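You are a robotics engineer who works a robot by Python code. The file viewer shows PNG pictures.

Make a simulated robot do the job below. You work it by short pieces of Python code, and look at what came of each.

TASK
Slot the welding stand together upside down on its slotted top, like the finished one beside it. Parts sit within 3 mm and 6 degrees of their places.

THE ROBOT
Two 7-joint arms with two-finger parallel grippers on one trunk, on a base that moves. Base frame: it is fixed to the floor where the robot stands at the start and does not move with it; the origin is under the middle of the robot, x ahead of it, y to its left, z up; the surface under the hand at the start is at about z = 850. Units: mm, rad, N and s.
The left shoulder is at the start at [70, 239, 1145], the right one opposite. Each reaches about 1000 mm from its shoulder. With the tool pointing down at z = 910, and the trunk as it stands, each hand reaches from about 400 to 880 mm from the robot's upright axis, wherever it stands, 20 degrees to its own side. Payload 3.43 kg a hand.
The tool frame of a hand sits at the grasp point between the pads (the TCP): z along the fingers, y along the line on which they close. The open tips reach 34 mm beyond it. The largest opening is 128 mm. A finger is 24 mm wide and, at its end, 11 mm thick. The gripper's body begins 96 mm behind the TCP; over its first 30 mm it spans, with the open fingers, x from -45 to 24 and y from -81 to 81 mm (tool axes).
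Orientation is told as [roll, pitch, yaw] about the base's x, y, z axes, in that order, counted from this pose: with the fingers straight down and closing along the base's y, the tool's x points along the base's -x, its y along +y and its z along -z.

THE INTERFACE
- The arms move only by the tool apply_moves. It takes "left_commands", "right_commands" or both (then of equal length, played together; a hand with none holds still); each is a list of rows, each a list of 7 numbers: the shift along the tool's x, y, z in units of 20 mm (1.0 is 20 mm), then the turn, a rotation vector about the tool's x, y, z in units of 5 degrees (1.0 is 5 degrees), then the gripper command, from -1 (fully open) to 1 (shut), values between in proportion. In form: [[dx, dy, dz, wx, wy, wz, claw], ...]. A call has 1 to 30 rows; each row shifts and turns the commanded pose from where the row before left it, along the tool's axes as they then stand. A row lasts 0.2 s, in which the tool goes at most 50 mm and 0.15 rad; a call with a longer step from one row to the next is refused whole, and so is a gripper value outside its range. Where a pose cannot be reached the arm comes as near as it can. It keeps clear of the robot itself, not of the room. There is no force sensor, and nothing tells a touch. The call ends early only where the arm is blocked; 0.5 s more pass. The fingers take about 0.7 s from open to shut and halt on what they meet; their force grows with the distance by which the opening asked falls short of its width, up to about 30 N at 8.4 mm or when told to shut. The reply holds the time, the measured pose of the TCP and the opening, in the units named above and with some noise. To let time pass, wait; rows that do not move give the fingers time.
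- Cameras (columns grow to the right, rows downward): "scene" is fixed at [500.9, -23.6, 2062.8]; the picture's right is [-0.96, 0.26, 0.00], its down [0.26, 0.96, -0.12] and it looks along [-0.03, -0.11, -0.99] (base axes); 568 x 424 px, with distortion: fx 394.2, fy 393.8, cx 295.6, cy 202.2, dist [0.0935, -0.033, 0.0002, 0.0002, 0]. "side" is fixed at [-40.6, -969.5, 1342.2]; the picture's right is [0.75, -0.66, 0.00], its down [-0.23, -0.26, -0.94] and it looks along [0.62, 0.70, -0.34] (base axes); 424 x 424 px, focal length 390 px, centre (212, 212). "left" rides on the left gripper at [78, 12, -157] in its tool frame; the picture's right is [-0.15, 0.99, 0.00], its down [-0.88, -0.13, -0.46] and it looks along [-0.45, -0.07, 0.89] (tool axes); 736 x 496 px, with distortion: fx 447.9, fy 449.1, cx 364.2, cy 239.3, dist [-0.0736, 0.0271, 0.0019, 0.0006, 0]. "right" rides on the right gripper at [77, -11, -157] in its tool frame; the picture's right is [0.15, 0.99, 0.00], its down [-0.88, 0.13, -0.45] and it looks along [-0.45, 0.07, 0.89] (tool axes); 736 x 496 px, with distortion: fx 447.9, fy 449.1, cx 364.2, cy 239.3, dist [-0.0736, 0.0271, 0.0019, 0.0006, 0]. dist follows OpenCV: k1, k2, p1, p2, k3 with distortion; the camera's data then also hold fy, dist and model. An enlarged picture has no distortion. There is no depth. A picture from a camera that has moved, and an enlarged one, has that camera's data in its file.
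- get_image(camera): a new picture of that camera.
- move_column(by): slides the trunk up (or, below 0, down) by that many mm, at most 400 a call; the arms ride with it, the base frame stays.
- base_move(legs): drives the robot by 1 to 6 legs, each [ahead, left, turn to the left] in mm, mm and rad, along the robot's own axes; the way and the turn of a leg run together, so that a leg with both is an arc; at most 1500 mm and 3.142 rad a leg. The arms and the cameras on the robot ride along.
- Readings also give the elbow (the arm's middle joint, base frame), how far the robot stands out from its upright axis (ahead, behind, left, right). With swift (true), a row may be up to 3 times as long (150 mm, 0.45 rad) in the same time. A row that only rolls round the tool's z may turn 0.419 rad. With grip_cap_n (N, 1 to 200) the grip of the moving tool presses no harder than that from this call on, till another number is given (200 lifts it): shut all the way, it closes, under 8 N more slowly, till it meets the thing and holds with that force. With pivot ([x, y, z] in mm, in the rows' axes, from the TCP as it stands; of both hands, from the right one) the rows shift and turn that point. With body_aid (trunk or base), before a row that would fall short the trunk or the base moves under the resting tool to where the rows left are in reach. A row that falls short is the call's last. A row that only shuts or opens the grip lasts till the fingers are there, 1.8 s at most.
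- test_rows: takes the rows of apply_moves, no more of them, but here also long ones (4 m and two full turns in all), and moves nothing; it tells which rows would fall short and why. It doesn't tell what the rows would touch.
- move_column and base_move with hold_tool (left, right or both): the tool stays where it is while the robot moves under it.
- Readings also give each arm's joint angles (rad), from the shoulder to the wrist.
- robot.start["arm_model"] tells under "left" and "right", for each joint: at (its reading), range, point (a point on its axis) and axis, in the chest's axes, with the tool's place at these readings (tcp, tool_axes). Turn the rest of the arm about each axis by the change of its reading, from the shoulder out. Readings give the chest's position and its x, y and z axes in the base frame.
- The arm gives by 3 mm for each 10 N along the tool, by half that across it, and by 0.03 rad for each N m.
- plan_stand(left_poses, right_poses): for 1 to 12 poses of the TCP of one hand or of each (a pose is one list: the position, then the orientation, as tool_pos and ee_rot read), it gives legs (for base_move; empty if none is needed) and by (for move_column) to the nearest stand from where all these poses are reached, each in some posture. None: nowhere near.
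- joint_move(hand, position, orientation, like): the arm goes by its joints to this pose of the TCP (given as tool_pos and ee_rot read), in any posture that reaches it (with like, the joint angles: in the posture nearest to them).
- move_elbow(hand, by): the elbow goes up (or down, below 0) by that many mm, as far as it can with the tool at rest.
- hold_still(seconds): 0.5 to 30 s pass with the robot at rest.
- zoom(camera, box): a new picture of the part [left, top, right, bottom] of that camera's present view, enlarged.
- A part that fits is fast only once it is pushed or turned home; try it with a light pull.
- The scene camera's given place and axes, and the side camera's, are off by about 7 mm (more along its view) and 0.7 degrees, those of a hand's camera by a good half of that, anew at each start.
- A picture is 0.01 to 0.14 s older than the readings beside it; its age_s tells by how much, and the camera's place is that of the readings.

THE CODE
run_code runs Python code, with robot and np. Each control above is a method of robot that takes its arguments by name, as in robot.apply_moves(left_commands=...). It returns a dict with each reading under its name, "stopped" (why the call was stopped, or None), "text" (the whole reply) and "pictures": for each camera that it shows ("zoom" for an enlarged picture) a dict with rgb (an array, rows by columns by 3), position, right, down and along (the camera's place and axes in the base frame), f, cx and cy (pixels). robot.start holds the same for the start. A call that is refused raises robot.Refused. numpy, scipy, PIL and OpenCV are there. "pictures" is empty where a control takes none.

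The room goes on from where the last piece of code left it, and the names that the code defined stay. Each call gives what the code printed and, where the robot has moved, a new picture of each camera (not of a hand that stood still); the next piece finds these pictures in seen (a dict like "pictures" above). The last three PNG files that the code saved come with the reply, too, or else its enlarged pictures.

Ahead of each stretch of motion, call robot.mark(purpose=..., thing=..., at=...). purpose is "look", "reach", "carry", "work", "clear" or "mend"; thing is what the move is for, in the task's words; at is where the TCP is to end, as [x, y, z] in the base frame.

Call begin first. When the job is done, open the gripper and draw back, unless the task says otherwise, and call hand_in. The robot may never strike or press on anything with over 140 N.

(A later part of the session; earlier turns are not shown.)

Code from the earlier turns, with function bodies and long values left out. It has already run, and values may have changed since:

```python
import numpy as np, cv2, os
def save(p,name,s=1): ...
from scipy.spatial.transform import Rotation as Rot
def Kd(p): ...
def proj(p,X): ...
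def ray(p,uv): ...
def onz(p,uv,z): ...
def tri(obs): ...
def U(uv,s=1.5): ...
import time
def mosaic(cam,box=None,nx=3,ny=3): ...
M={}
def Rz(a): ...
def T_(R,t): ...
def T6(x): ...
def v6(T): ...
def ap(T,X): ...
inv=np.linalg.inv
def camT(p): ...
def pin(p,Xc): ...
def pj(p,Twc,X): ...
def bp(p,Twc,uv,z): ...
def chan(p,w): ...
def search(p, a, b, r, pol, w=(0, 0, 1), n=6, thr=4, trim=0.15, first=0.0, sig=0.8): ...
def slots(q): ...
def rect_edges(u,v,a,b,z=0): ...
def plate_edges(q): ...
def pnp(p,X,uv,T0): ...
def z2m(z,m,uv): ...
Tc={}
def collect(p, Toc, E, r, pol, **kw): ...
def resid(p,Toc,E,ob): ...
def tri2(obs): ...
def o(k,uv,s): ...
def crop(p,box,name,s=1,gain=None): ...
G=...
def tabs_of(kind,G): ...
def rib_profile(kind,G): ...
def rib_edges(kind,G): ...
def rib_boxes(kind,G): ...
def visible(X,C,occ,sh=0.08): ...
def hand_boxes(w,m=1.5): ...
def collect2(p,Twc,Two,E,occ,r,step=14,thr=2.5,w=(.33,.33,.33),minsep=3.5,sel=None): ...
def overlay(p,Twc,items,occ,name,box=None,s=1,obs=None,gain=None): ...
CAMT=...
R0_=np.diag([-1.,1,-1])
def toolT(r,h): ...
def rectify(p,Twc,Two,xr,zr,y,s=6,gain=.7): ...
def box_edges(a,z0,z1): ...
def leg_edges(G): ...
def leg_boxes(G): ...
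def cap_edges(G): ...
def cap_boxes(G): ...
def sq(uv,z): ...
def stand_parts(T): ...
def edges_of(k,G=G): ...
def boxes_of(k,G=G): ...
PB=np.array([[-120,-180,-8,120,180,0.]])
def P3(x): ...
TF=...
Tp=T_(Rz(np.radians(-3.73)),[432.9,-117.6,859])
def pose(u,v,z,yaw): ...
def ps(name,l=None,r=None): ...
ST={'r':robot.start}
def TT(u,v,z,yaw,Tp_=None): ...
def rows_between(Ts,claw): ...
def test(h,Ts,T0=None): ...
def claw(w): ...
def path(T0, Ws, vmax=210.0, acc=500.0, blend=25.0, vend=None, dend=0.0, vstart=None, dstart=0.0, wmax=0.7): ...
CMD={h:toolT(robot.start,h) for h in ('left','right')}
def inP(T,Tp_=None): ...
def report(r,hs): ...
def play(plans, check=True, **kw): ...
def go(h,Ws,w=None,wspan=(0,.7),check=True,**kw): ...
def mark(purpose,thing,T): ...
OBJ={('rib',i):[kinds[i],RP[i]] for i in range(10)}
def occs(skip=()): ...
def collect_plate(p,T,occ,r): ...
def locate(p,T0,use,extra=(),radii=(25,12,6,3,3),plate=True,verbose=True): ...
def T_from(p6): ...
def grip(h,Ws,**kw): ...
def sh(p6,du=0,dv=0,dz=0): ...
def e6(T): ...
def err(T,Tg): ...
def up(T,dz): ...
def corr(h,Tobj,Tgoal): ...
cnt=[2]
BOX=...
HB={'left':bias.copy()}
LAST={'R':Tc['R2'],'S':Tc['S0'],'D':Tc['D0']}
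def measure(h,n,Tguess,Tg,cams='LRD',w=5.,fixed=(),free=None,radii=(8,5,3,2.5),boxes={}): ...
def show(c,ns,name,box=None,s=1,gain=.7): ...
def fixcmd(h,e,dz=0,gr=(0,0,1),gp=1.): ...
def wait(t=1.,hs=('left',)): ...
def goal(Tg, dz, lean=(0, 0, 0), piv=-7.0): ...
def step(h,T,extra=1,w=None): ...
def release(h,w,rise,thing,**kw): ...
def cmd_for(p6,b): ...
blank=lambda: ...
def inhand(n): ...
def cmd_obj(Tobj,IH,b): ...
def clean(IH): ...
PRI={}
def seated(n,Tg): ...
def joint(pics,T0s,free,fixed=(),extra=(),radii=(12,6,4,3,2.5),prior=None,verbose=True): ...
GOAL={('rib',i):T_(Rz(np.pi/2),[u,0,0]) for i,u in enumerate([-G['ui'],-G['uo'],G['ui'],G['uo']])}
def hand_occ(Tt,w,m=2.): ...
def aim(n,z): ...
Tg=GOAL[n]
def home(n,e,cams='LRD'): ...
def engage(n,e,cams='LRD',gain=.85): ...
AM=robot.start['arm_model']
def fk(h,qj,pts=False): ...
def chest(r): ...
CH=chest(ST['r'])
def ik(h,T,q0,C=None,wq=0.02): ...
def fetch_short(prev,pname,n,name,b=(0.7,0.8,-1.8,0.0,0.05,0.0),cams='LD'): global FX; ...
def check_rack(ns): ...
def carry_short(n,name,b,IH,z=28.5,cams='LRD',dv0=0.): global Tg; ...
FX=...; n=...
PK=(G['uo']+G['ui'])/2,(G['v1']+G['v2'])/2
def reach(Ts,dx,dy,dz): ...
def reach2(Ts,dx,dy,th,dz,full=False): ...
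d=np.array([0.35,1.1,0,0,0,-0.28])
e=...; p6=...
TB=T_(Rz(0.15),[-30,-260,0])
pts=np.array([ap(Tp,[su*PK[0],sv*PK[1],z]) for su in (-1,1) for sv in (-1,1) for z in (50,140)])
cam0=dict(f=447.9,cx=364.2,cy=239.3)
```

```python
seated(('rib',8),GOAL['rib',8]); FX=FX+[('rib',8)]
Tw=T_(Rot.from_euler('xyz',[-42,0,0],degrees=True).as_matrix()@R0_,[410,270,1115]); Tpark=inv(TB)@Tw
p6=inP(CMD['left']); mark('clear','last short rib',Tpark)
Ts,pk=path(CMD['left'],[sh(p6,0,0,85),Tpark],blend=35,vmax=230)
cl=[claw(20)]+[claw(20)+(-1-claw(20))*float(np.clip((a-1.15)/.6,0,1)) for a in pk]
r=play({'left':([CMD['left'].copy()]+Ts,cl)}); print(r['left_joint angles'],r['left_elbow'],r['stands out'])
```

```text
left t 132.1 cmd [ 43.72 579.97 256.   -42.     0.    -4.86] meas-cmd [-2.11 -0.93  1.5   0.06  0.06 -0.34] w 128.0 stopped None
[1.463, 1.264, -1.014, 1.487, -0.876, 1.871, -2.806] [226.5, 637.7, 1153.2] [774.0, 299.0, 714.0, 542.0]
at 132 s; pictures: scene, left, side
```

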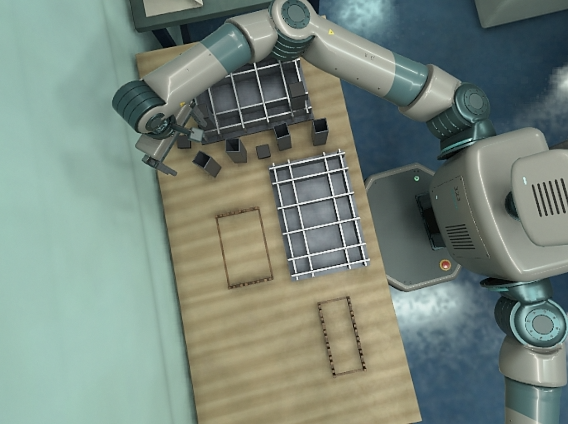

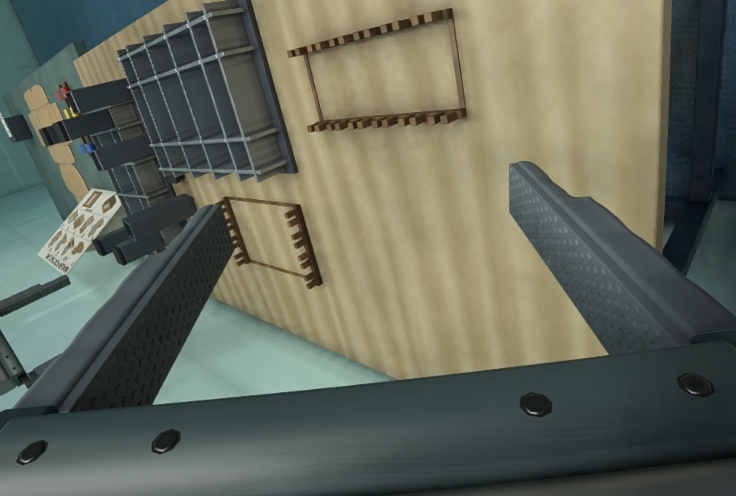

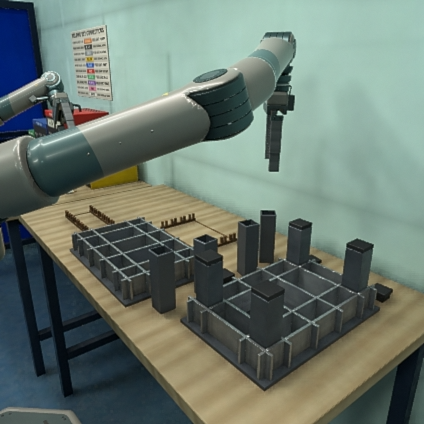

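```python
G.update(la=39.0,lh=140.,li=35.2,ca=39.0,cb=33.2,c1=14.5,c2=23.3)
for i,(k,T) in enumerate(stand_parts(TF)): OBJ['fin',i]=[k,T]
OBJ['finplate',0]=['plate',TF]
_bo,_eo=boxes_of,edges_of
def boxes_of(k,G=G): return PB.copy() if k=='plate' else _bo(k,G)
FIN=[('fin',i) for i in range(10)]
for k in FIN: seated(k,OBJ[k][1])
LEG=[('leg',i) for i in range(4)]; CAP=[('cap',i) for i in range(4)]
def standing(n): PRI[n]=(OBJ[n][1].copy(),np.r_[3,3,.01,1e-4,1e-4,.05])
for k in LEG+CAP: standing(k)
cnt[0]+=1; c_=str(cnt[0])
M['D'+c_]=mosaic('side',[60,190,410,400],4,3); M['S'+c_]=mosaic('scene',[160,60,380,290],3,3); M['R'+c_]=mosaic('right',[0,0,450,340],3,3)
Tc['D'+c_]=Tc['D0']; Tc['S'+c_]=Tc['S0']
Ttr=inv(Tp)@CMD['right']; CAMT['right'][:3,3]=[77,-11,-157]
Tc['R'+c_]=locate(M['R'+c_],Ttr@CAMT['right'],FIN+LEG+CAP,[hand_occ(Ttr,128,5)],plate=False)
print('right bias',inP(Tp@Tc['R'+c_]@inv(CAMT['right']))-inP(CMD['right']))
old={k:OBJ[k][1].copy() for k in LEG+CAP}
ks=['D'+c_,'S'+c_,'R'+c_]; t=time.time()
s=joint(ks,Tc,LEG+CAP,fixed=FIN,extra=[hand_occ(Ttr,128)],radii=(4,3)); ST['ks']=ks; ST['Tt']=Ttr; ST['w']=128
for k in LEG+CAP: print(k,e6(OBJ[k][1]),err(OBJ[k][1],old[k])[[0,1,5]])
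print('right bias',inP(Tp@Tc['R'+c_]@inv(CAMT['right']))-inP(CMD['right']),time.time()-t)
show('R',LEG+CAP+FIN,'a.png',s=.7); save(M['D'+c_],'b.png',.8)
```

```text
n 0 1275 med 0.49
right bias [ 2.06  1.42  2.1  -0.24  0.21  0.37]
  D55 plate 1 0.0 obj 42 0.3;  S55 plate 37 0.19 obj 34 0.34;  R55 plate 1 0.0 obj 1 0.0;
('leg', 0) [ -52.5  -231.31   -8.      0.     -0.     -2.28] [-0.1  -0.06 -1.25]
('leg', 1) [  56.03 -240.62   -8.     -0.     -0.      4.97] [-0.04 -0.12 -0.47]
('leg', 2) [ 197.09 -228.69   -8.      0.     -0.    -10.4 ] [-0.11 -0.1   0.08]
('leg', 3) [ 288.02 -206.54   -8.      0.      0.    -41.72] [ 0.12  0.01 -0.3 ]
('cap', 0) [ 122.86 -225.11   -8.     -0.     -0.      1.23] [-0.79 -0.39  0.47]
('cap', 1) [ 355.92 -305.65   -8.      0.      0.     -9.34] [-0.03 -0.09  0.33]
('cap', 2) [ 348.3  -435.05   -8.      0.      0.      1.75] [ 0.03  0.07 -0.17]
('cap', 3) [ 360.78 -499.77   -8.      0.      0.      2.44] [-0.    0.06 -0.89]
right bias [ 1.97  1.25  2.59 -0.17  0.25  0.37] 22.664891958236694
at 132 s; pictures: a.png, b.png
```

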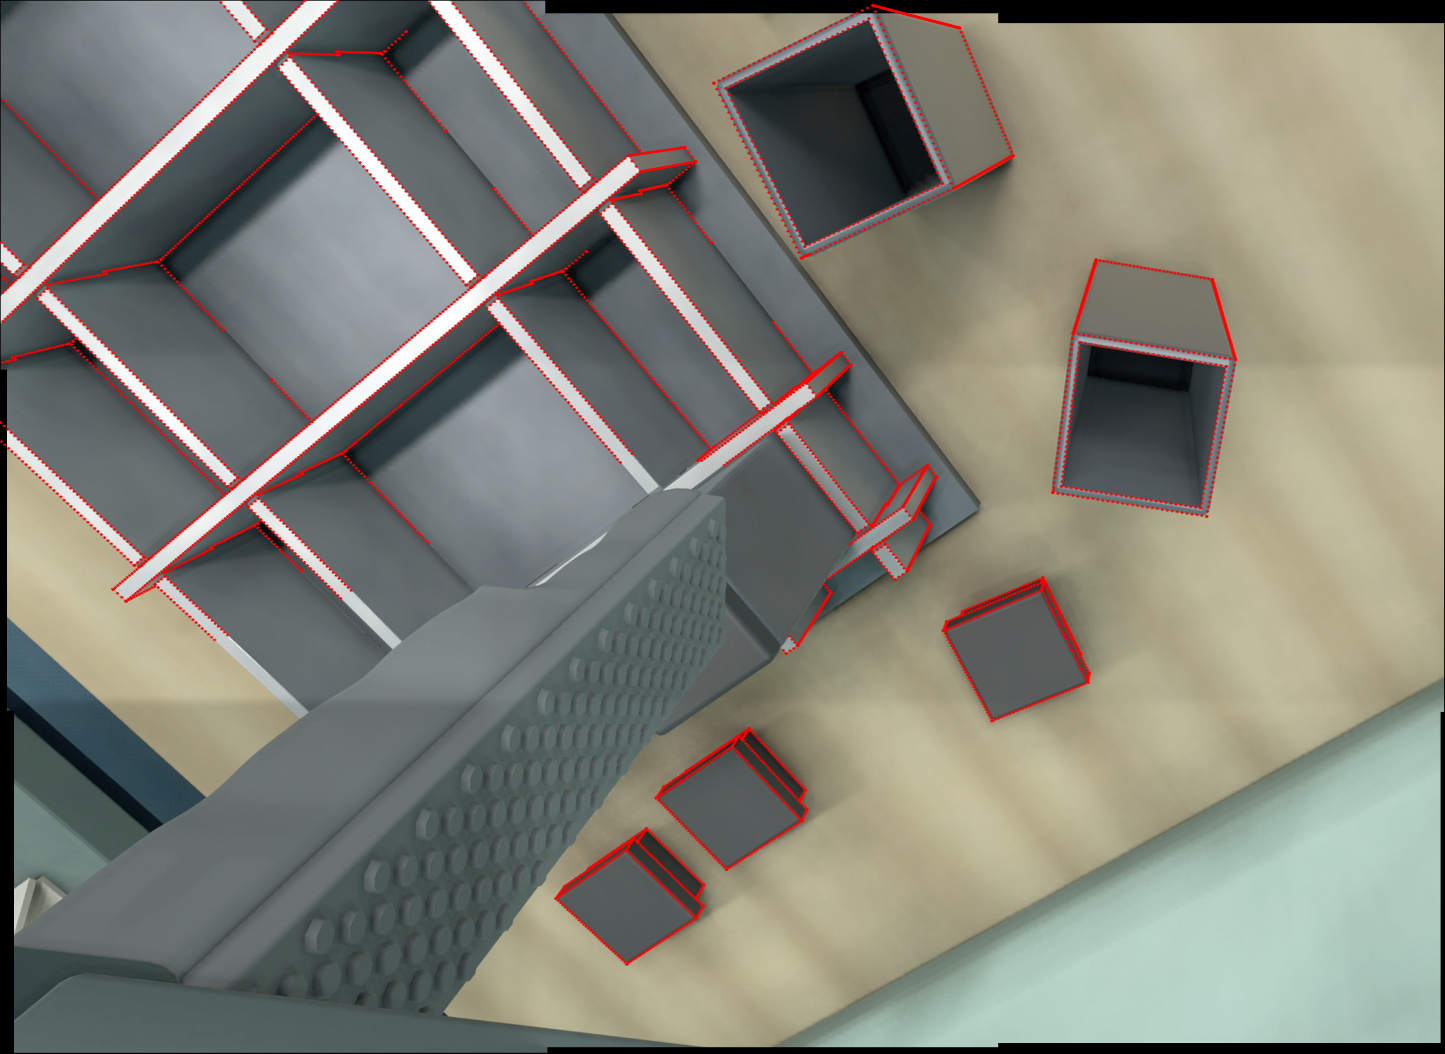

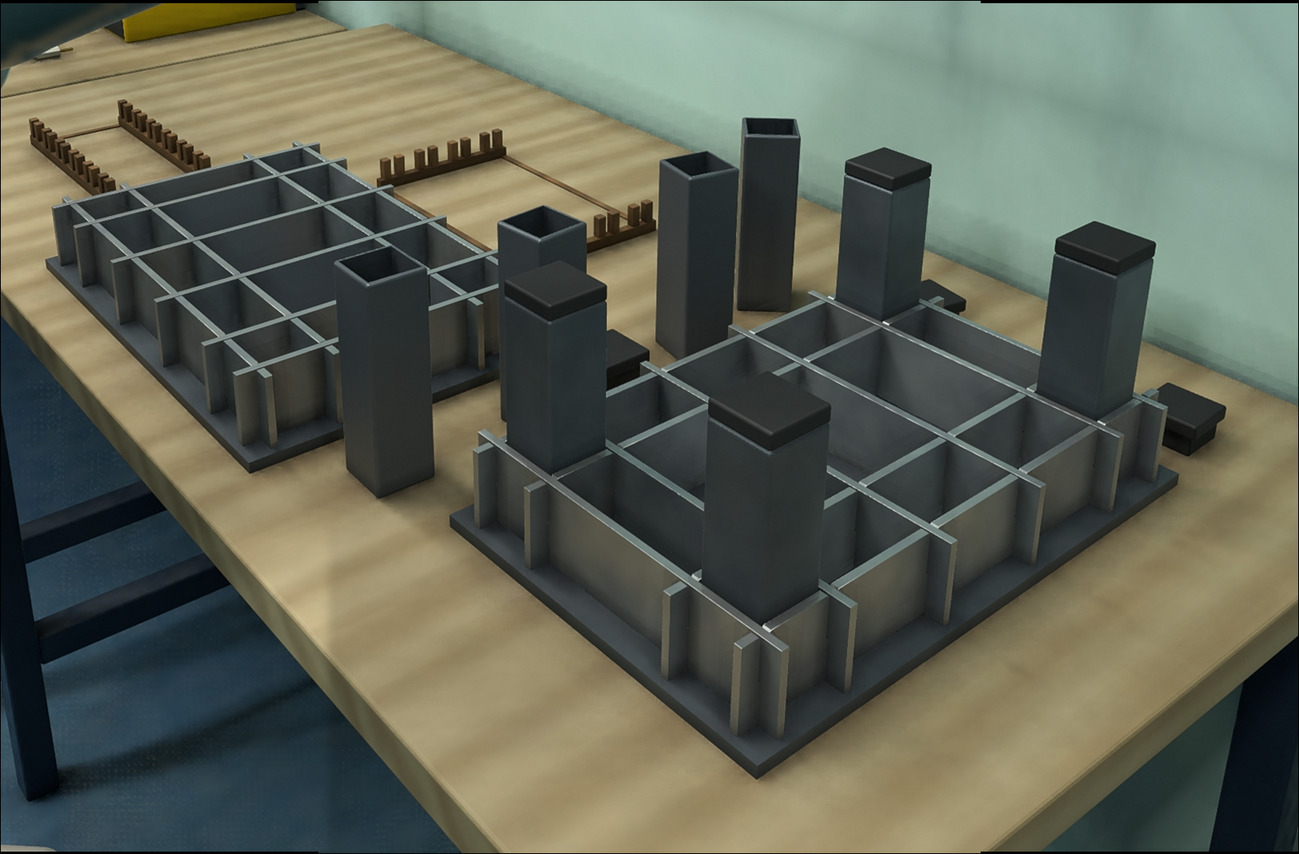

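```python
mark('reach','first leg',TT(288,-206.5,130,-41.7))
r=robot.base_move(legs=[[-49.,-257.,0.15]],hold_tool='right'); print(r['text']); report(r,['right'])
```

```text
time_s: 137.9
left_tool_pos: [409.2, 271.5, 1115.9]
left_ee_rot: [-0.731, 0.0, -0.008]
left_width: 128.0
left_joint angles: [1.463, 1.264, -1.014, 1.489, -0.876, 1.869, -2.805]
left_elbow: [99.2, 412.5, 1152.4]
right_tool_pos: [704.5, -340.9, 1150.4]
right_ee_rot: [0.0, 0.007, -0.794]
right_width: 128.2
right_joint angles: [1.944, 0.419, -1.606, 1.117, -1.309, 1.82, -1.477]
right_elbow: [469.3, -570.3, 1300.8]
trunk travel left (down, up): [-632.0, 308.0]
robot x, y, heading: [-30.9, -256.2, 0.147]
stands out: [789.0, 299.0, 715.0, 457.0]
chest position: [-26.4, -254.4, 1149.4]
chest axes: [[0.9892, 0.1467, -0.0043], [-0.1467, 0.9892, -0.0016], [0.004, 0.0022, 1.0]]
right t 137.9 cmd [ 287.9  -206.56  292.      0.      0.    -41.42] meas-cmd [-2.34  1.4  -0.6   0.    0.4  -0.34] w 128.2 stopped None
at 138 s; pictures: scene, left, side
```

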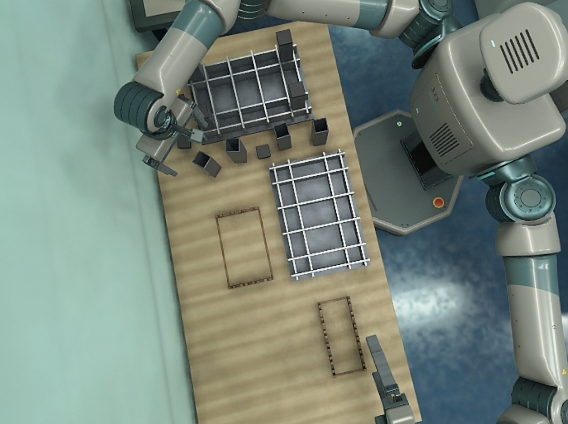

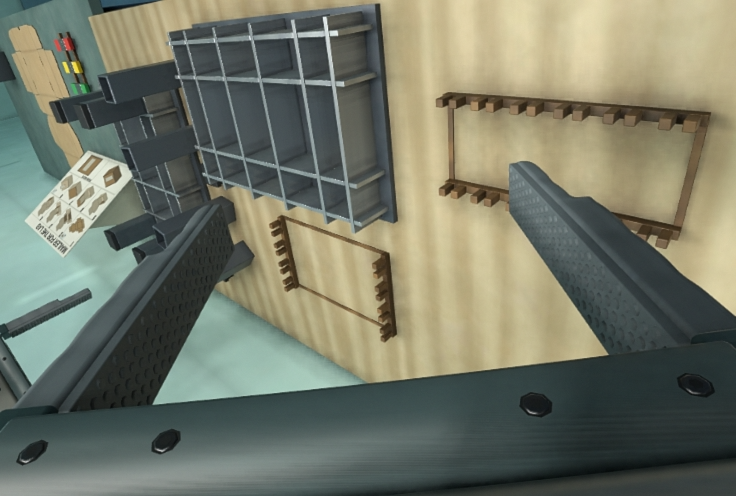

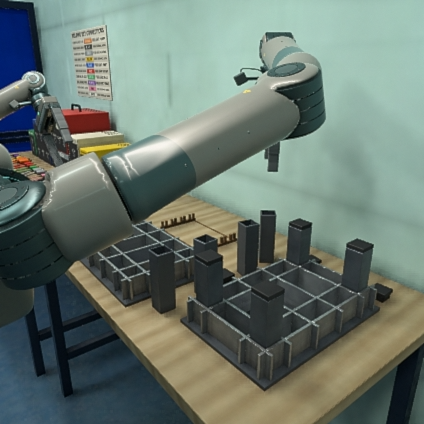

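```python
CMD['left']=toolT(r,'left'); CH=chest(r)
n=('leg',3); a=e6(OBJ[n][1])
r=go('right',[TT(a[0],a[1],180,a[5])],w=64,vmax=150,acc=400)
print(r['right_joint angles'])
cnt[0]+=1; c_=str(cnt[0]); k='R'+c_
M[k]=mosaic('right',[0,0,736,400],3,2); Ttr=inv(Tp)@toolT(r,'right')
Tc[k]=locate(M[k],Ttr@CAMT['right'],FIN+LEG+CAP,[hand_occ(Ttr,64,5)],plate=False)
Tt=Tc[k]@inv(CAMT['right']); print('right bias',inP(Tp@Tt)-inP(CMD['right']),'leg in tool',e6(inv(Tt)@OBJ[n][1]))
hw=r['right_width']/2
FE=np.array([[[sx*12,s*hw,34],[sx*12,s*hw,-90]] for s in(-1,1) for sx in (-1,1)]+[[[-12,s*hw,34],[12,s*hw,34]] for s in (-1,1)]+[[[12,s*hw,34],[12,s*(hw+11),34]] for s in (-1,1)],float)
overlay(M[k],Tc[k],[(OBJ[m][1],edges_of(OBJ[m][0]),(255,0,0)) for m in FIN+LEG+CAP]+[(Tt,FE,(255,255,0))],occs(),'a.png',[0,0,1600,1050],.9,gain=.8)
```

```text
right t 140.1 cmd [ 288.02 -206.54  180.      0.      0.    -41.72] meas-cmd [-2.16  2.91 -0.2   0.    0.4  -0.61] w 63.6 stopped None
[1.805, 0.482, -1.63, 1.271, -1.381, 1.676, -1.398]
n 0 492 med 0.57
right bias [-0.61  2.75  0.49 -0.89  1.   -0.69] leg in tool [  -5.59    1.3   188.42 -179.12    1.01  179.32]
at 140 s; pictures: scene, right, side, a.png
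```

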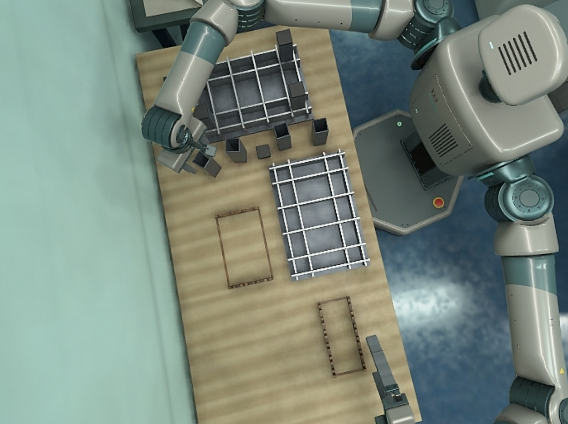

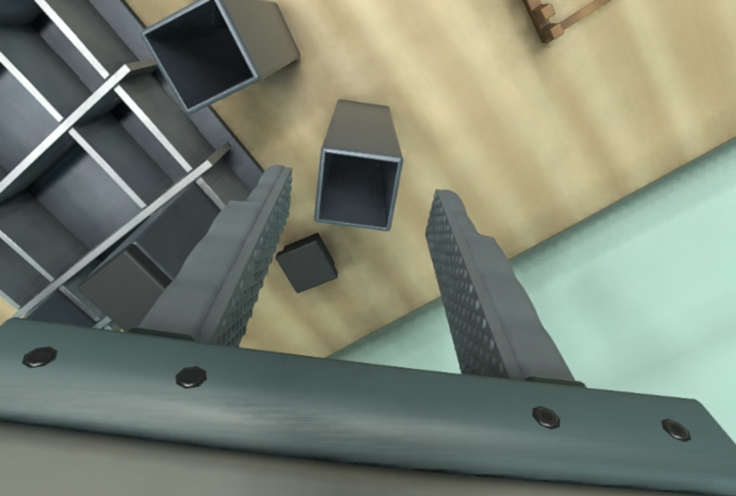

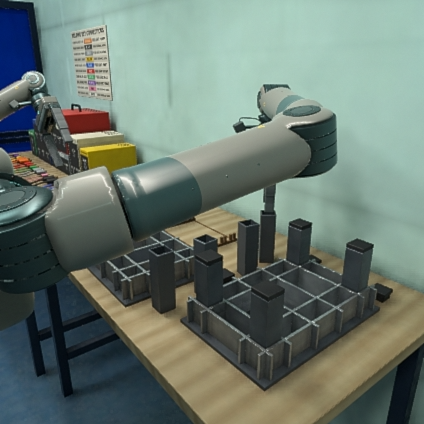

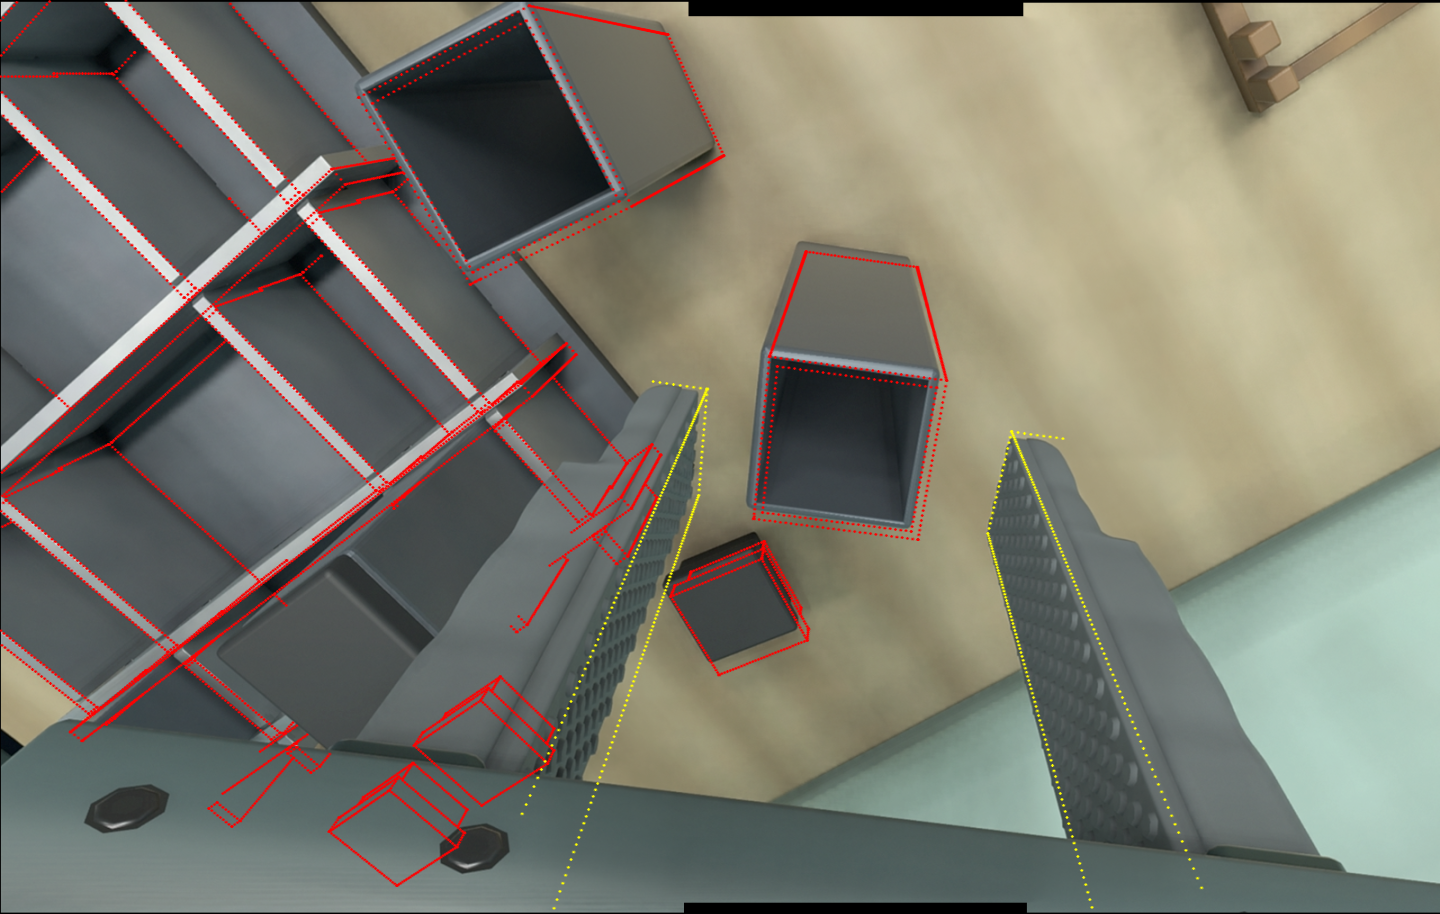

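```python
def samples(Twc,p,names,occ,step=3.):
    X=[];D=[]
    for m in names:
        for a,b in edges_of(OBJ[m][0]):
            L_=np.linalg.norm(b-a)
            if L_<4: continue
            k=max(1,int(L_/step)); f=(np.arange(k)+.5)/k
            X.append(ap(OBJ[m][1],a+(b-a)*f[:,None])); D.append(np.tile(OBJ[m][1][:3,:3]@(b-a)/L_,(k,1)))
    X=np.concatenate(X);D=np.concatenate(D); Xc=ap(inv(Twc),X); uv=pin(p,Xc); H,W=p['rgb'].shape[:2]
    k=(Xc[:,2]>30)&(uv[:,0]>30)&(uv[:,1]>30)&(uv[:,0]<W-30)&(uv[:,1]<H-30); X,D=X[k],D[k]
    k=visible(X,Twc[:3,3],occ); X,D=X[k],D[k]
    t=pj(p,Twc,X+D)-pj(p,Twc,X); ln=np.linalg.norm(t,axis=1); k=ln>.5; t=t[k]/ln[k,None]
    return X[k],np.c_[-t[:,1],t[:,0]]
def coarse(p,Twc,names,occ,move='cam',rng=(5,5,5),st=.5,sig=1.5,cap=4.):
    # best world shift of the camera (or of the named things) by edge strength
    X,N=samples(Twc,p,names,occ)
    if len(X)<10: return np.zeros(3),0
    if len(X)>1500: i=np.random.RandomState(0).choice(len(X),1500,replace=False); X,N=X[i],N[i]
    if 'gx' not in p:
        I=cv2.GaussianBlur(np.sqrt(chan(p,(.33,.33,.33)))*16,(0,0),sig); p['gy'],p['gx']=np.gradient(I)
    H,W=p['gx'].shape; Ti=inv(Twc); Xc=ap(Ti,X)
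    gr=np.stack(np.meshgrid(*[np.arange(-r_,r_+1e-6,st) if r_ else [0.] for r_ in rng],indexing='ij'),-1).reshape(-1,3); sc=np.zeros(len(gr))
    for j in range(0,len(gr),500):
        d=gr[j:j+500]@Ti[:3,:3].T; uv=np.rint(pin(p,Xc[None]+d[:,None])).astype(int); u=uv[...,0].clip(0,W-1); v=uv[...,1].clip(0,H-1)
        sc[j:j+500]=np.minimum(np.abs(p['gx'][v,u]*N[:,0]+p['gy'][v,u]*N[:,1]),cap).mean(1)
    b=gr[sc.argmax()]; return (-b if move=='cam' else b),sc.max()
def relocate(p,T0,names,extra,rng=(6,6,5)):
    d,s_=coarse(p,T0,names,occs()+list(extra),rng=rng,st=.6); T=T_(np.eye(3),d)@T0
    return locate(p,T,names,extra,radii=(8,5,3,3),plate=False,verbose=False)
CAMT['right'][:3,3]=[77,-10.1,-157]
Ttr=inv(Tp)@toolT(r,'right')
Tc[k]=relocate(M[k],Ttr@CAMT['right'],FIN+LEG+CAP,[hand_occ(Ttr,64,5)])
Tt=Tc[k]@inv(CAMT['right']); print('right bias',inP(Tp@Tt)-inP(CMD['right']),'leg in tool',e6(inv(Tt)@OBJ[n][1]))
overlay(M[k],Tc[k],[(OBJ[m][1],edges_of(OBJ[m][0]),(255,0,0)) for m in FIN+LEG+CAP]+[(Tt,FE,(255,255,0))],occs(),'a.png',[0,0,1400,950],.9,gain=.8)
```

```text
right bias [ 0.28  2.41  2.28 -0.18  0.44 -0.27] leg in tool [  -2.88   -1.37  190.27 -179.82    0.44  179.74]
at 140 s; pictures: a.png
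```

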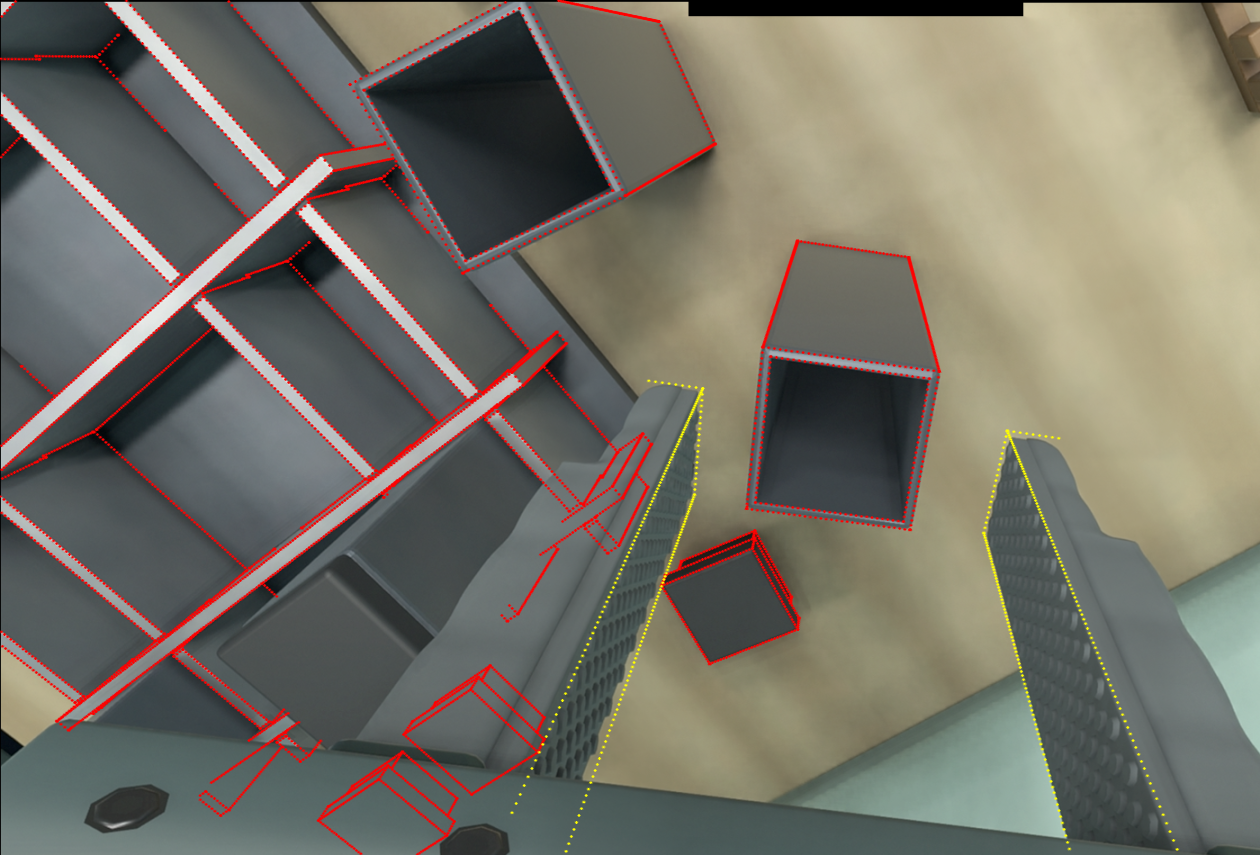

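```python
CMD['right']=T_from(inP(CMD['right'])+[0,0,0,0,0.33,-0.45])
BRt=np.array([0.28,2.41,2.28,0,0.05,-0.2]); HB['right']=np.array([0.28,2.41,2.28,-0.15,0.1,0.25])
Wg=cmd_for([a[0],a[1],128,0,0,a[5]],BRt)
r=grip('right',[T_from(inP(Wg)+[0,0,40,0,0,0]),Wg],vmax=110,acc=300,blend=8)
cnt[0]+=1; c_=str(cnt[0]); k='R'+c_
M[k]=mosaic('right',[0,0,600,400],3,2); Ttr=inv(Tp)@T_from(inP(CMD['right'])+HB['right'])
Tc[k]=relocate(M[k],Ttr@CAMT['right'],FIN+LEG[:3]+CAP,[hand_occ(Ttr,40,5)])
Tt=Tc[k]@inv(CAMT['right']); print('right bias',inP(Tp@Tt)-inP(CMD['right']))
del PRI[n]; T_r=OBJ[n][1].copy(); PRI[n]=(T_r,np.r_[3,3,.3,.01,.01,.05])
joint([k],Tc,[n],fixed=FIN+LEG[:3]+CAP,extra=[hand_occ(Tt,40,1)],radii=(8,5,3)); del PRI[n]
Tt=Tc[k]@inv(CAMT['right']); print('moved',err(OBJ[n][1],T_r),'leg in tool',e6(inv(Tt)@OBJ[n][1]))
overlay(M[k],Tc[k],[(OBJ[m][1],edges_of(OBJ[m][0]),(255,0,0)) for m in FIN+LEG+CAP],occs()+[hand_occ(Tt,40,0)],'a.png',[400,0,1500,1000],1,gain=.8)
```

```text
right t 142.4 cmd [ 287.74 -208.95  125.72    0.     -0.05  -41.52] meas-cmd [-0.89 -0.63  0.18  0.29  0.11  0.22] w 39.6 stopped None
right bias [0.82 0.09 2.27 0.03 0.11 0.45]
  R57 plate 1 0.0 obj 119 0.92;
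moved [-0.81 -0.44 -0.09 -0.37  0.58  0.15] leg in tool [   2.05    0.19  136.24  179.42   -0.04 -179.53]
at 142 s; pictures: scene, right, side, a.png
```

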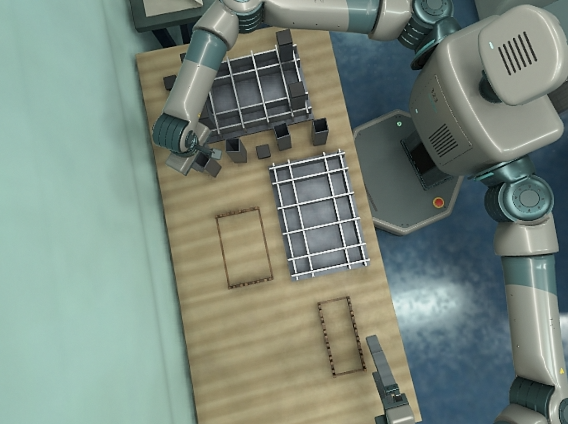

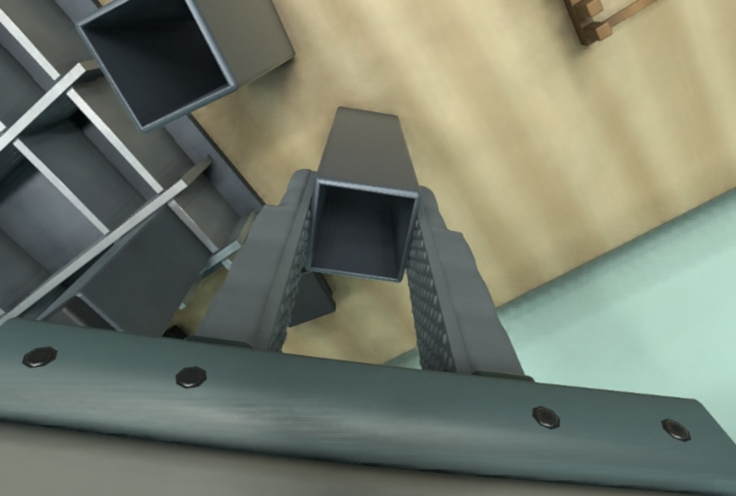

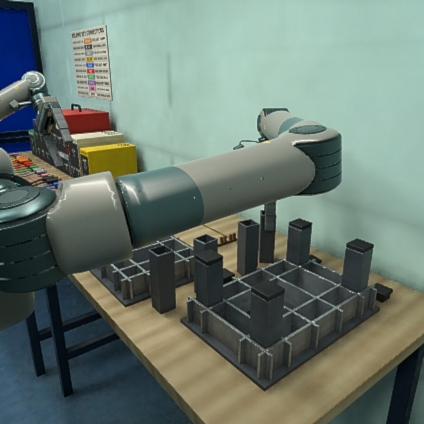

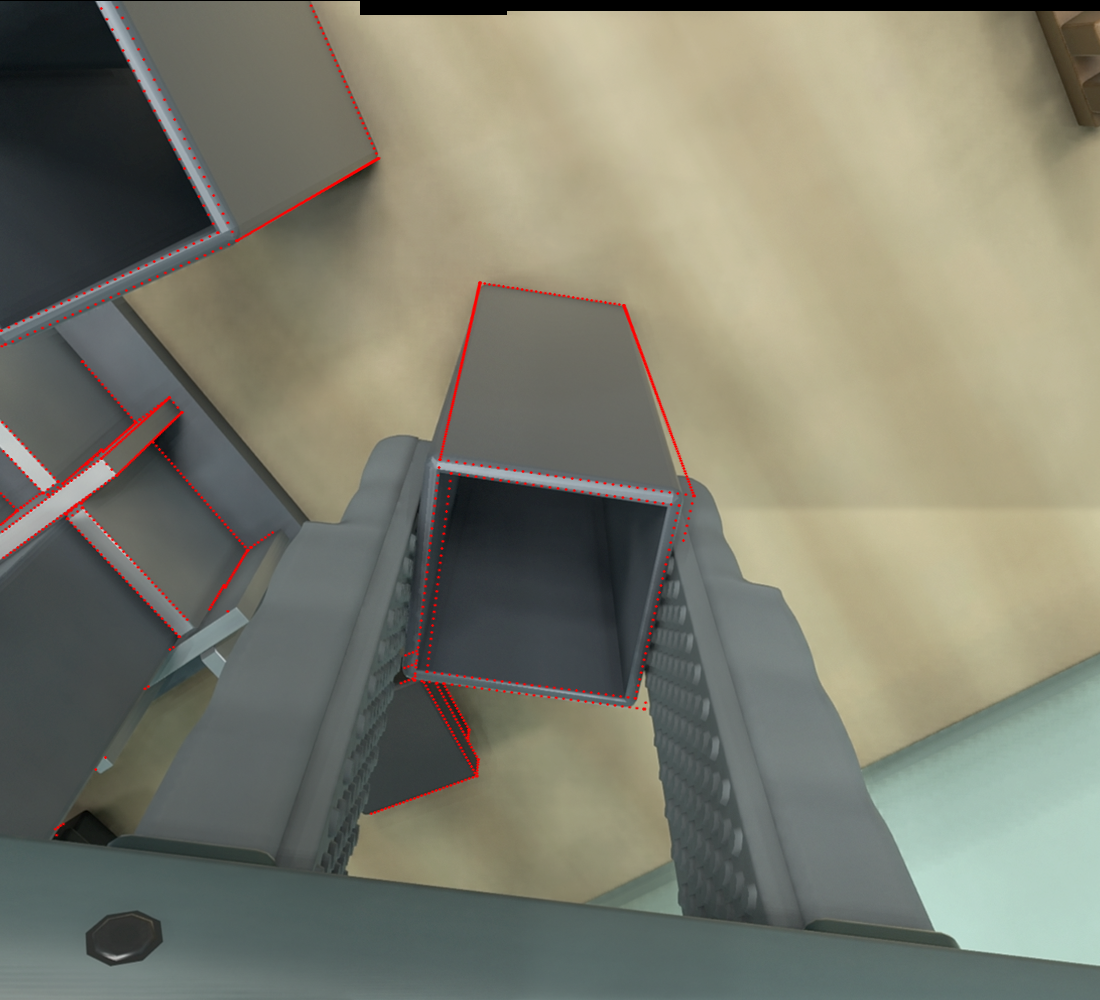

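```python
G.update(la=39.5,li=35.4,ca=39.4)
def fit_held(k,n,T0,Tt,w,rng=(3,3,1.5),prior=np.r_[3,3,3,.01,.01,.02],fixed=()):
    OBJ[n][1]=T0.copy(); d,s_=coarse(M[k],Tc[k],[n],occs()+[hand_occ(Tt,w,1)],move='obj',rng=rng,st=.25); OBJ[n][1]=T_(np.eye(3),d)@T0
    joint([k],Tc,[n],fixed=fixed,extra=[hand_occ(Tt,w,1)],radii=(5,4,3),prior=prior)
fit_held(k,n,T_r,Tt,40,fixed=FIN+LEG[:3]+CAP)
Tt=Tc[k]@inv(CAMT['right']); print('moved',err(OBJ[n][1],T_r),'leg in tool',e6(inv(Tt)@OBJ[n][1]))
overlay(M[k],Tc[k],[(OBJ[n][1],edges_of('leg'),(255,0,0))],occs()+[hand_occ(Tt,40,0)],'a.png',[750,240,1150,740],2,gain=.8)
```

```text
R57 plate 1 0.0 obj 150 0.61;
moved [-0.33 -0.23 -0.53  0.26 -0.01 -0.08] leg in tool [   1.62    0.52  137.03 -179.72   -0.09 -179.28]
at 142 s; pictures: a.png
```

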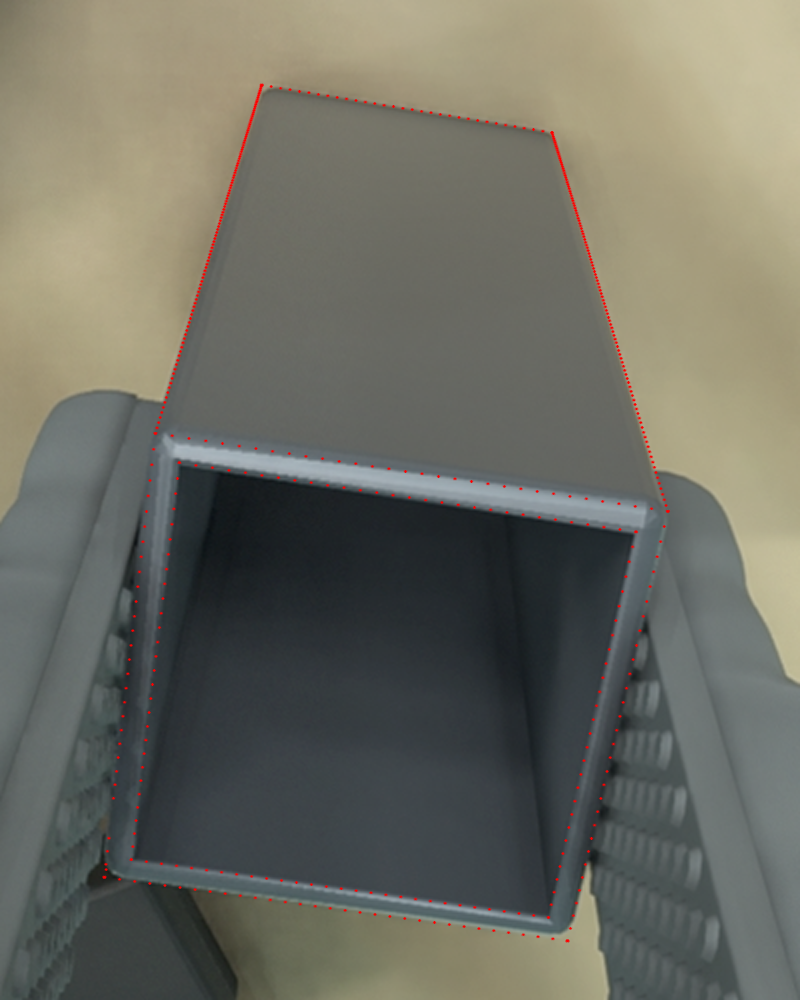

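```python
IH=inv(Tt)@OBJ[n][1]; a=e6(IH); IH=T_(Rot.from_euler('xyz',[-179.8,-0.05,-179.4],degrees=True).as_matrix(),[1.55,0.45,136.8])
def pocket(su,sv):
    # centre between the measured ribs
    us=[OBJ['rib',i][1] for i in ((2,3) if su>0 else (0,1))]; vs=[OBJ['rib',i][1] for i in ((4,6) if sv>0 else (7,8))]
    u=np.mean([ap(T,[sv*PK[1],0,45])[0] for T in us]); v=np.mean([ap(T,[su*PK[0],0,45])[1] for T in vs])
    return T_(np.eye(3),[u,v,0])
for su in (1,-1):
    for sv in (1,-1): print(su,sv,pocket(su,sv)[:2,3])
Tg=pocket(1,1); HB['right']=np.array([0.6,0.8,2.3,-0.05,0.1,0.35])
Wh=cmd_obj(up(Tg,53.5),IH,HB['right']); g0=inP(CMD['right']); h0=inP(Wh); print(h0)
mark('carry','first leg',sh(h0,0,0,-53.5))
r=go('right',[sh(g0,0,0,78),sh(h0,0,0,20),Wh],blend=[35,15],vstart=80,dstart=10,vend=50,dend=6)
print(r['right_joint angles'])
```

```text
1 1 [ 76.73 136.91]
1 -1 [  76.58 -136.63]
-1 1 [-76.87 136.91]
-1 -1 [ -77.11 -136.53]
[ 77.57 136.16 188.    -0.15  -0.15   0.25]
right t 146.0 cmd [ 77.57 136.16 188.    -0.15  -0.15   0.25] meas-cmd [-1.62  0.77  1.1   0.04 -0.08  0.1 ] w 39.6 stopped None
[1.82, -0.166, -1.536, 1.176, -1.347, 1.656, -1.578]
at 146 s; pictures: scene, right, side
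```

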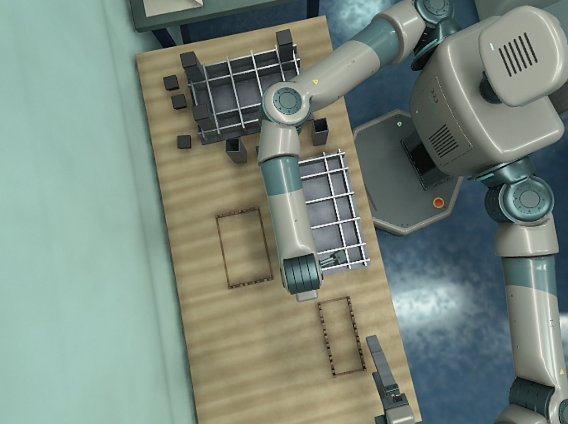

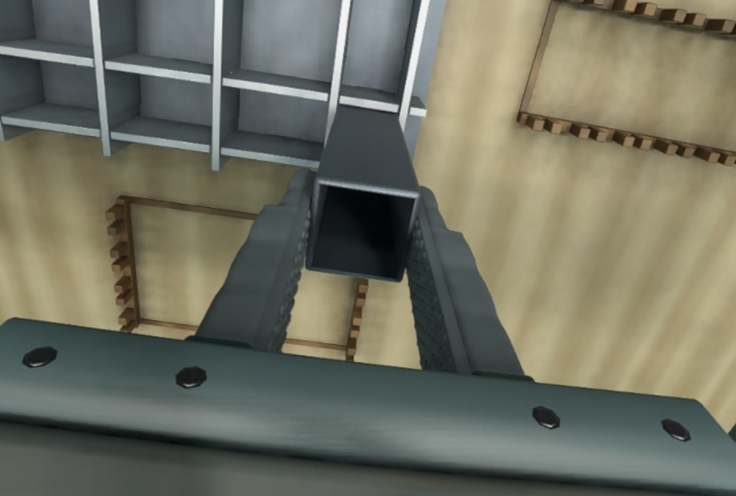

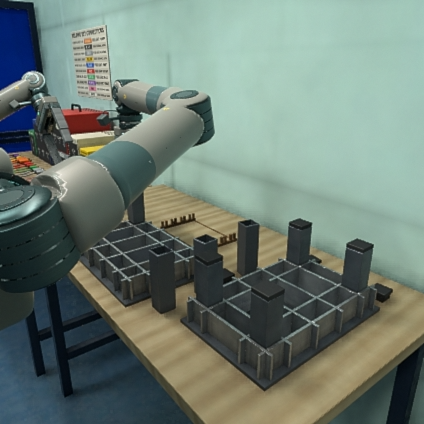

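```python
for k_ in FX: print(k_,err(OBJ[k_][1],GOAL[k_]))
PRI_SAVE=dict(PRI); PRI.clear()
BOX['L']=('left',[90,0,420,260],3,2); BOX['R']=('right',[0,0,736,330],3,2)
LAST['L']=inv(Tp)@toolT(r,'left')@CAMT['left']
PLACED=[]
def measure2(n,IH,Tg,w=40.,cams='RL',refs=None,prior=np.r_[2,2,2,.006,.006,.02],rng=(2,2,1.5),guess=None,boxes={}):
    cnt[0]+=1; c_=str(cnt[0]); ks=[c+c_ for c in cams]; refs=FX+PLACED if refs is None else refs
    for k in list(M):
        if 0<int(k[1:])<cnt[0]-2: del M[k]
    for c,k in zip(cams,ks): M[k]=mosaic(*boxes.get(c,BOX[c])); M[k].pop('tiles')
    Tt=inv(Tp)@T_from(inP(CMD['right'])+HB['right']); 
    if IH is not None: OBJ[n][1]=Tt@IH
    k='R'+c_; Tc[k]=relocate(M[k],Tt@CAMT['right'],refs,[hand_occ(Tt,w,5)],rng=(4,4,4)); Tt=Tc[k]@inv(CAMT['right'])
    if IH is not None: OBJ[n][1]=Tt@IH
    for c,k in zip(cams,ks):
        if c=='L': Tc[k]=LAST['L']=relocate(M[k],LAST['L'],refs,[hand_occ(Tt,w,5),hand_occ(LAST['L']@inv(CAMT['left']),128,3)],rng=(4,4,4))
        if c in 'SD': Tc[k]=Tc[c+'0']
    ex=[hand_occ(Tt,w,1)]+([hand_occ(LAST['L']@inv(CAMT['left']),128,3)] if 'L' in cams else [])
    d,s_=coarse(M['R'+c_],Tc['R'+c_],[n],occs()+ex,move='obj',rng=rng,st=.25); OBJ[n][1]=T_(np.eye(3),d)@OBJ[n][1]
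    joint(ks,Tc,[n],fixed=refs,extra=ex,radii=(5,4,3),prior=prior)
    Tt=Tc['R'+c_]@inv(CAMT['right']); b=inP(Tp@Tt)-inP(CMD['right']); b[5]=(b[5]+180)%360-180; HB['right']=b
    ST['Tt']=Tt; ST['ks']=ks; ST['w']=w; e=err(OBJ[n][1],Tg)
    print('bias',b,'coarse',d,'in tool',e6(inv(Tt)@OBJ[n][1])); print('err',e); return e
def showat(c,ns,name,X,half=250,s=1.5,gain=.7):
    k=[k for k in ST['ks'] if k[0]==c][0]; uv=pj(M[k],Tc[k],np.array(X,float))
    show(c,ns,name,[uv[0]-half,uv[1]-half,uv[0]+half,uv[1]+half],s,gain)
e=measure2(n,IH,Tg)
showat('R',[n]+FX,'a.png',Tg[:3,3]+[0,0,110],330,1.3); showat('L',[n]+FX,'b.png',Tg[:3,3]+[0,0,90],330,1.3)
```

```text
('rib', 0) [-0.13 -0.   -0.    0.    0.   -0.02]
('rib', 1) [-0.17  0.04 -0.    0.   -0.   -0.08]
('rib', 2) [-0.11 -0.05 -0.   -0.   -0.   -0.  ]
('rib', 3) [-0.25 -0.1  -0.    0.   -0.   -0.06]
('rib', 4) [ 0.07 -0.04  0.    0.   -0.    0.04]
('rib', 5) [-0.15  0.15 -0.    0.   -0.   -0.06]
('rib', 6) [ 0.01  0.18 -0.   -0.   -0.   -0.03]
('rib', 9) [ 0.19 -0.2   0.    0.   -0.   -0.06]
('rib', 7) [ 0.06  0.24 -0.   -0.   -0.   -0.03]
('rib', 8) [-0.4   0.3   0.06  0.03 -0.01 -0.04]
  R58 plate 12 0.36 obj 176 0.86;  L58 plate 1 0.0 obj 48 1.58;
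bias [ 0.96  0.64  1.67 -0.15  0.06  0.38] coarse [ 0.   -0.25 -0.5 ] in tool [   1.67    0.34  136.79 -179.78   -0.02 -179.26]
err [ 0.35 -0.52 52.88 -0.08 -0.08 -0.1 ]
at 146 s; pictures: a.png, b.png
```

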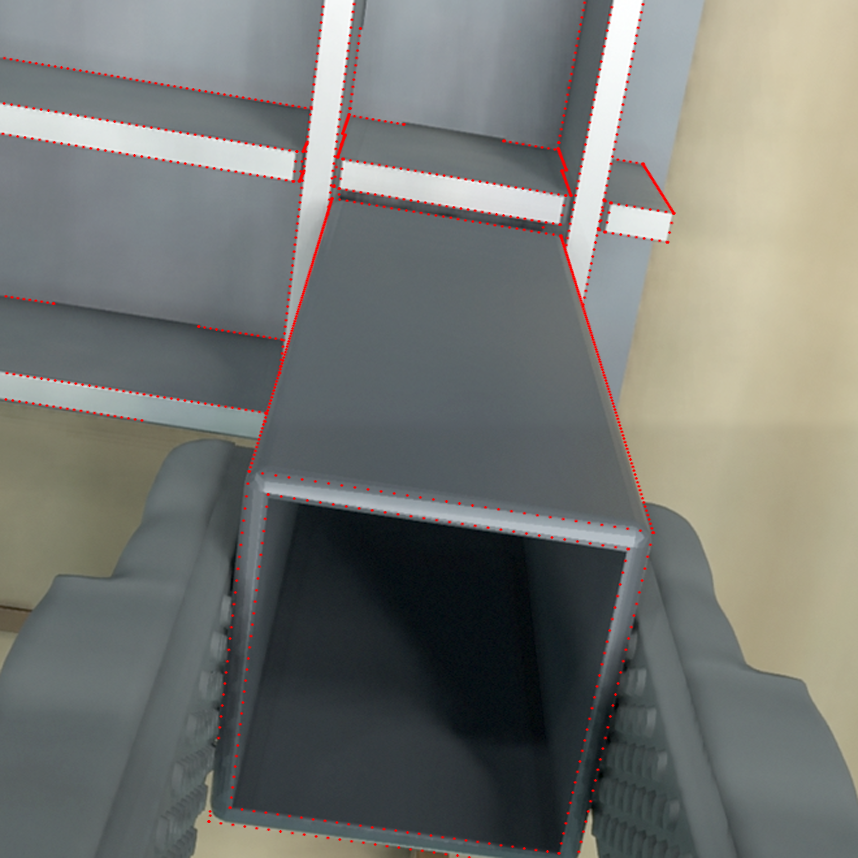

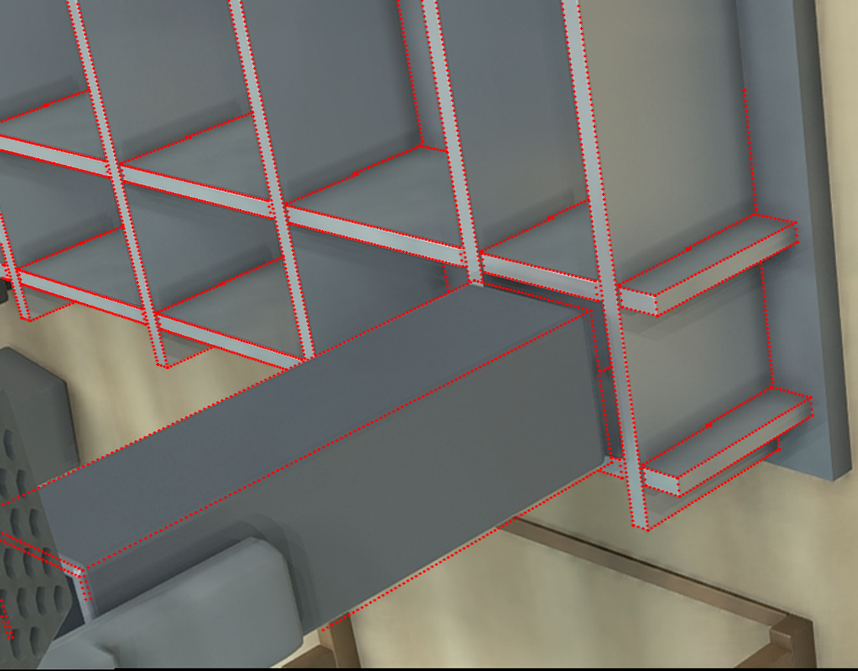

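```python
def start_in(n,e,zs,gain=.85,**kw):
    p6=inP(CMD['right']); d=np.r_[-e[:2]*gain,0,0,0,-e[5]*.5*(abs(e[5])>.4)]
    play({'right':([T_from(p6+d+[0,0,z-e[2],0,0,0]) for z in zs],1.)})
    return measure2(n,inv(ST['Tt'])@OBJ[n][1],Tg,**kw)
def leg_home(n,e):
    p6=inP(CMD['right']); go('right',[T_from(p6+np.r_[-e[:2]*.4,-e[2]-1.5,0,0,0])],vmax=60,acc=150,vend=20,dend=5)
    return measure2(n,inv(ST['Tt'])@OBJ[n][1],Tg,rng=(1.5,1.5,3))
e=start_in(n,e,(52,50,47.5,45))
if e[2]<47: e=leg_home(n,e)
showat('L',[n]+FX,'a.png',Tg[:3,3]+[0,0,70],330,1.1)
```

```text
right t 147.1 cmd [ 77.27 136.6  180.12  -0.15  -0.15   0.25] meas-cmd [-0.43  2.09 -0.72 -0.08  0.03  0.1 ] w 39.6 stopped None
  R59 plate 9 0.37 obj 172 0.9;  L59 plate 1 0.0 obj 43 0.5;
bias [ 1.3   1.43  0.45 -0.25  0.08  0.35] coarse [ 0.25  0.   -0.5 ] in tool [   1.74    0.26  137.02 -179.83   -0.12 -179.31]
err [ 0.28  0.41 43.56 -0.23  0.04 -0.08]
right t 148.9 cmd [ 77.16 136.44 135.07  -0.15  -0.15   0.25] meas-cmd [-2.37  3.03 -1.17  0.09 -0.2  -0.07] w 39.6 stopped None
  R60 plate 11 0.19 obj 153 0.86;  L60 plate 1 0.0 obj 50 0.94;
bias [ 1.12  1.39  0.13 -0.25  0.15  0.24] coarse [ 0.25  0.   -0.5 ] in tool [   2.25   -0.21  136.64  179.99   -0.23 -178.99]
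err [-0.71 -0.28 -1.44 -0.41  0.23 -0.52]
at 149 s; pictures: scene, right, side, a.png
```

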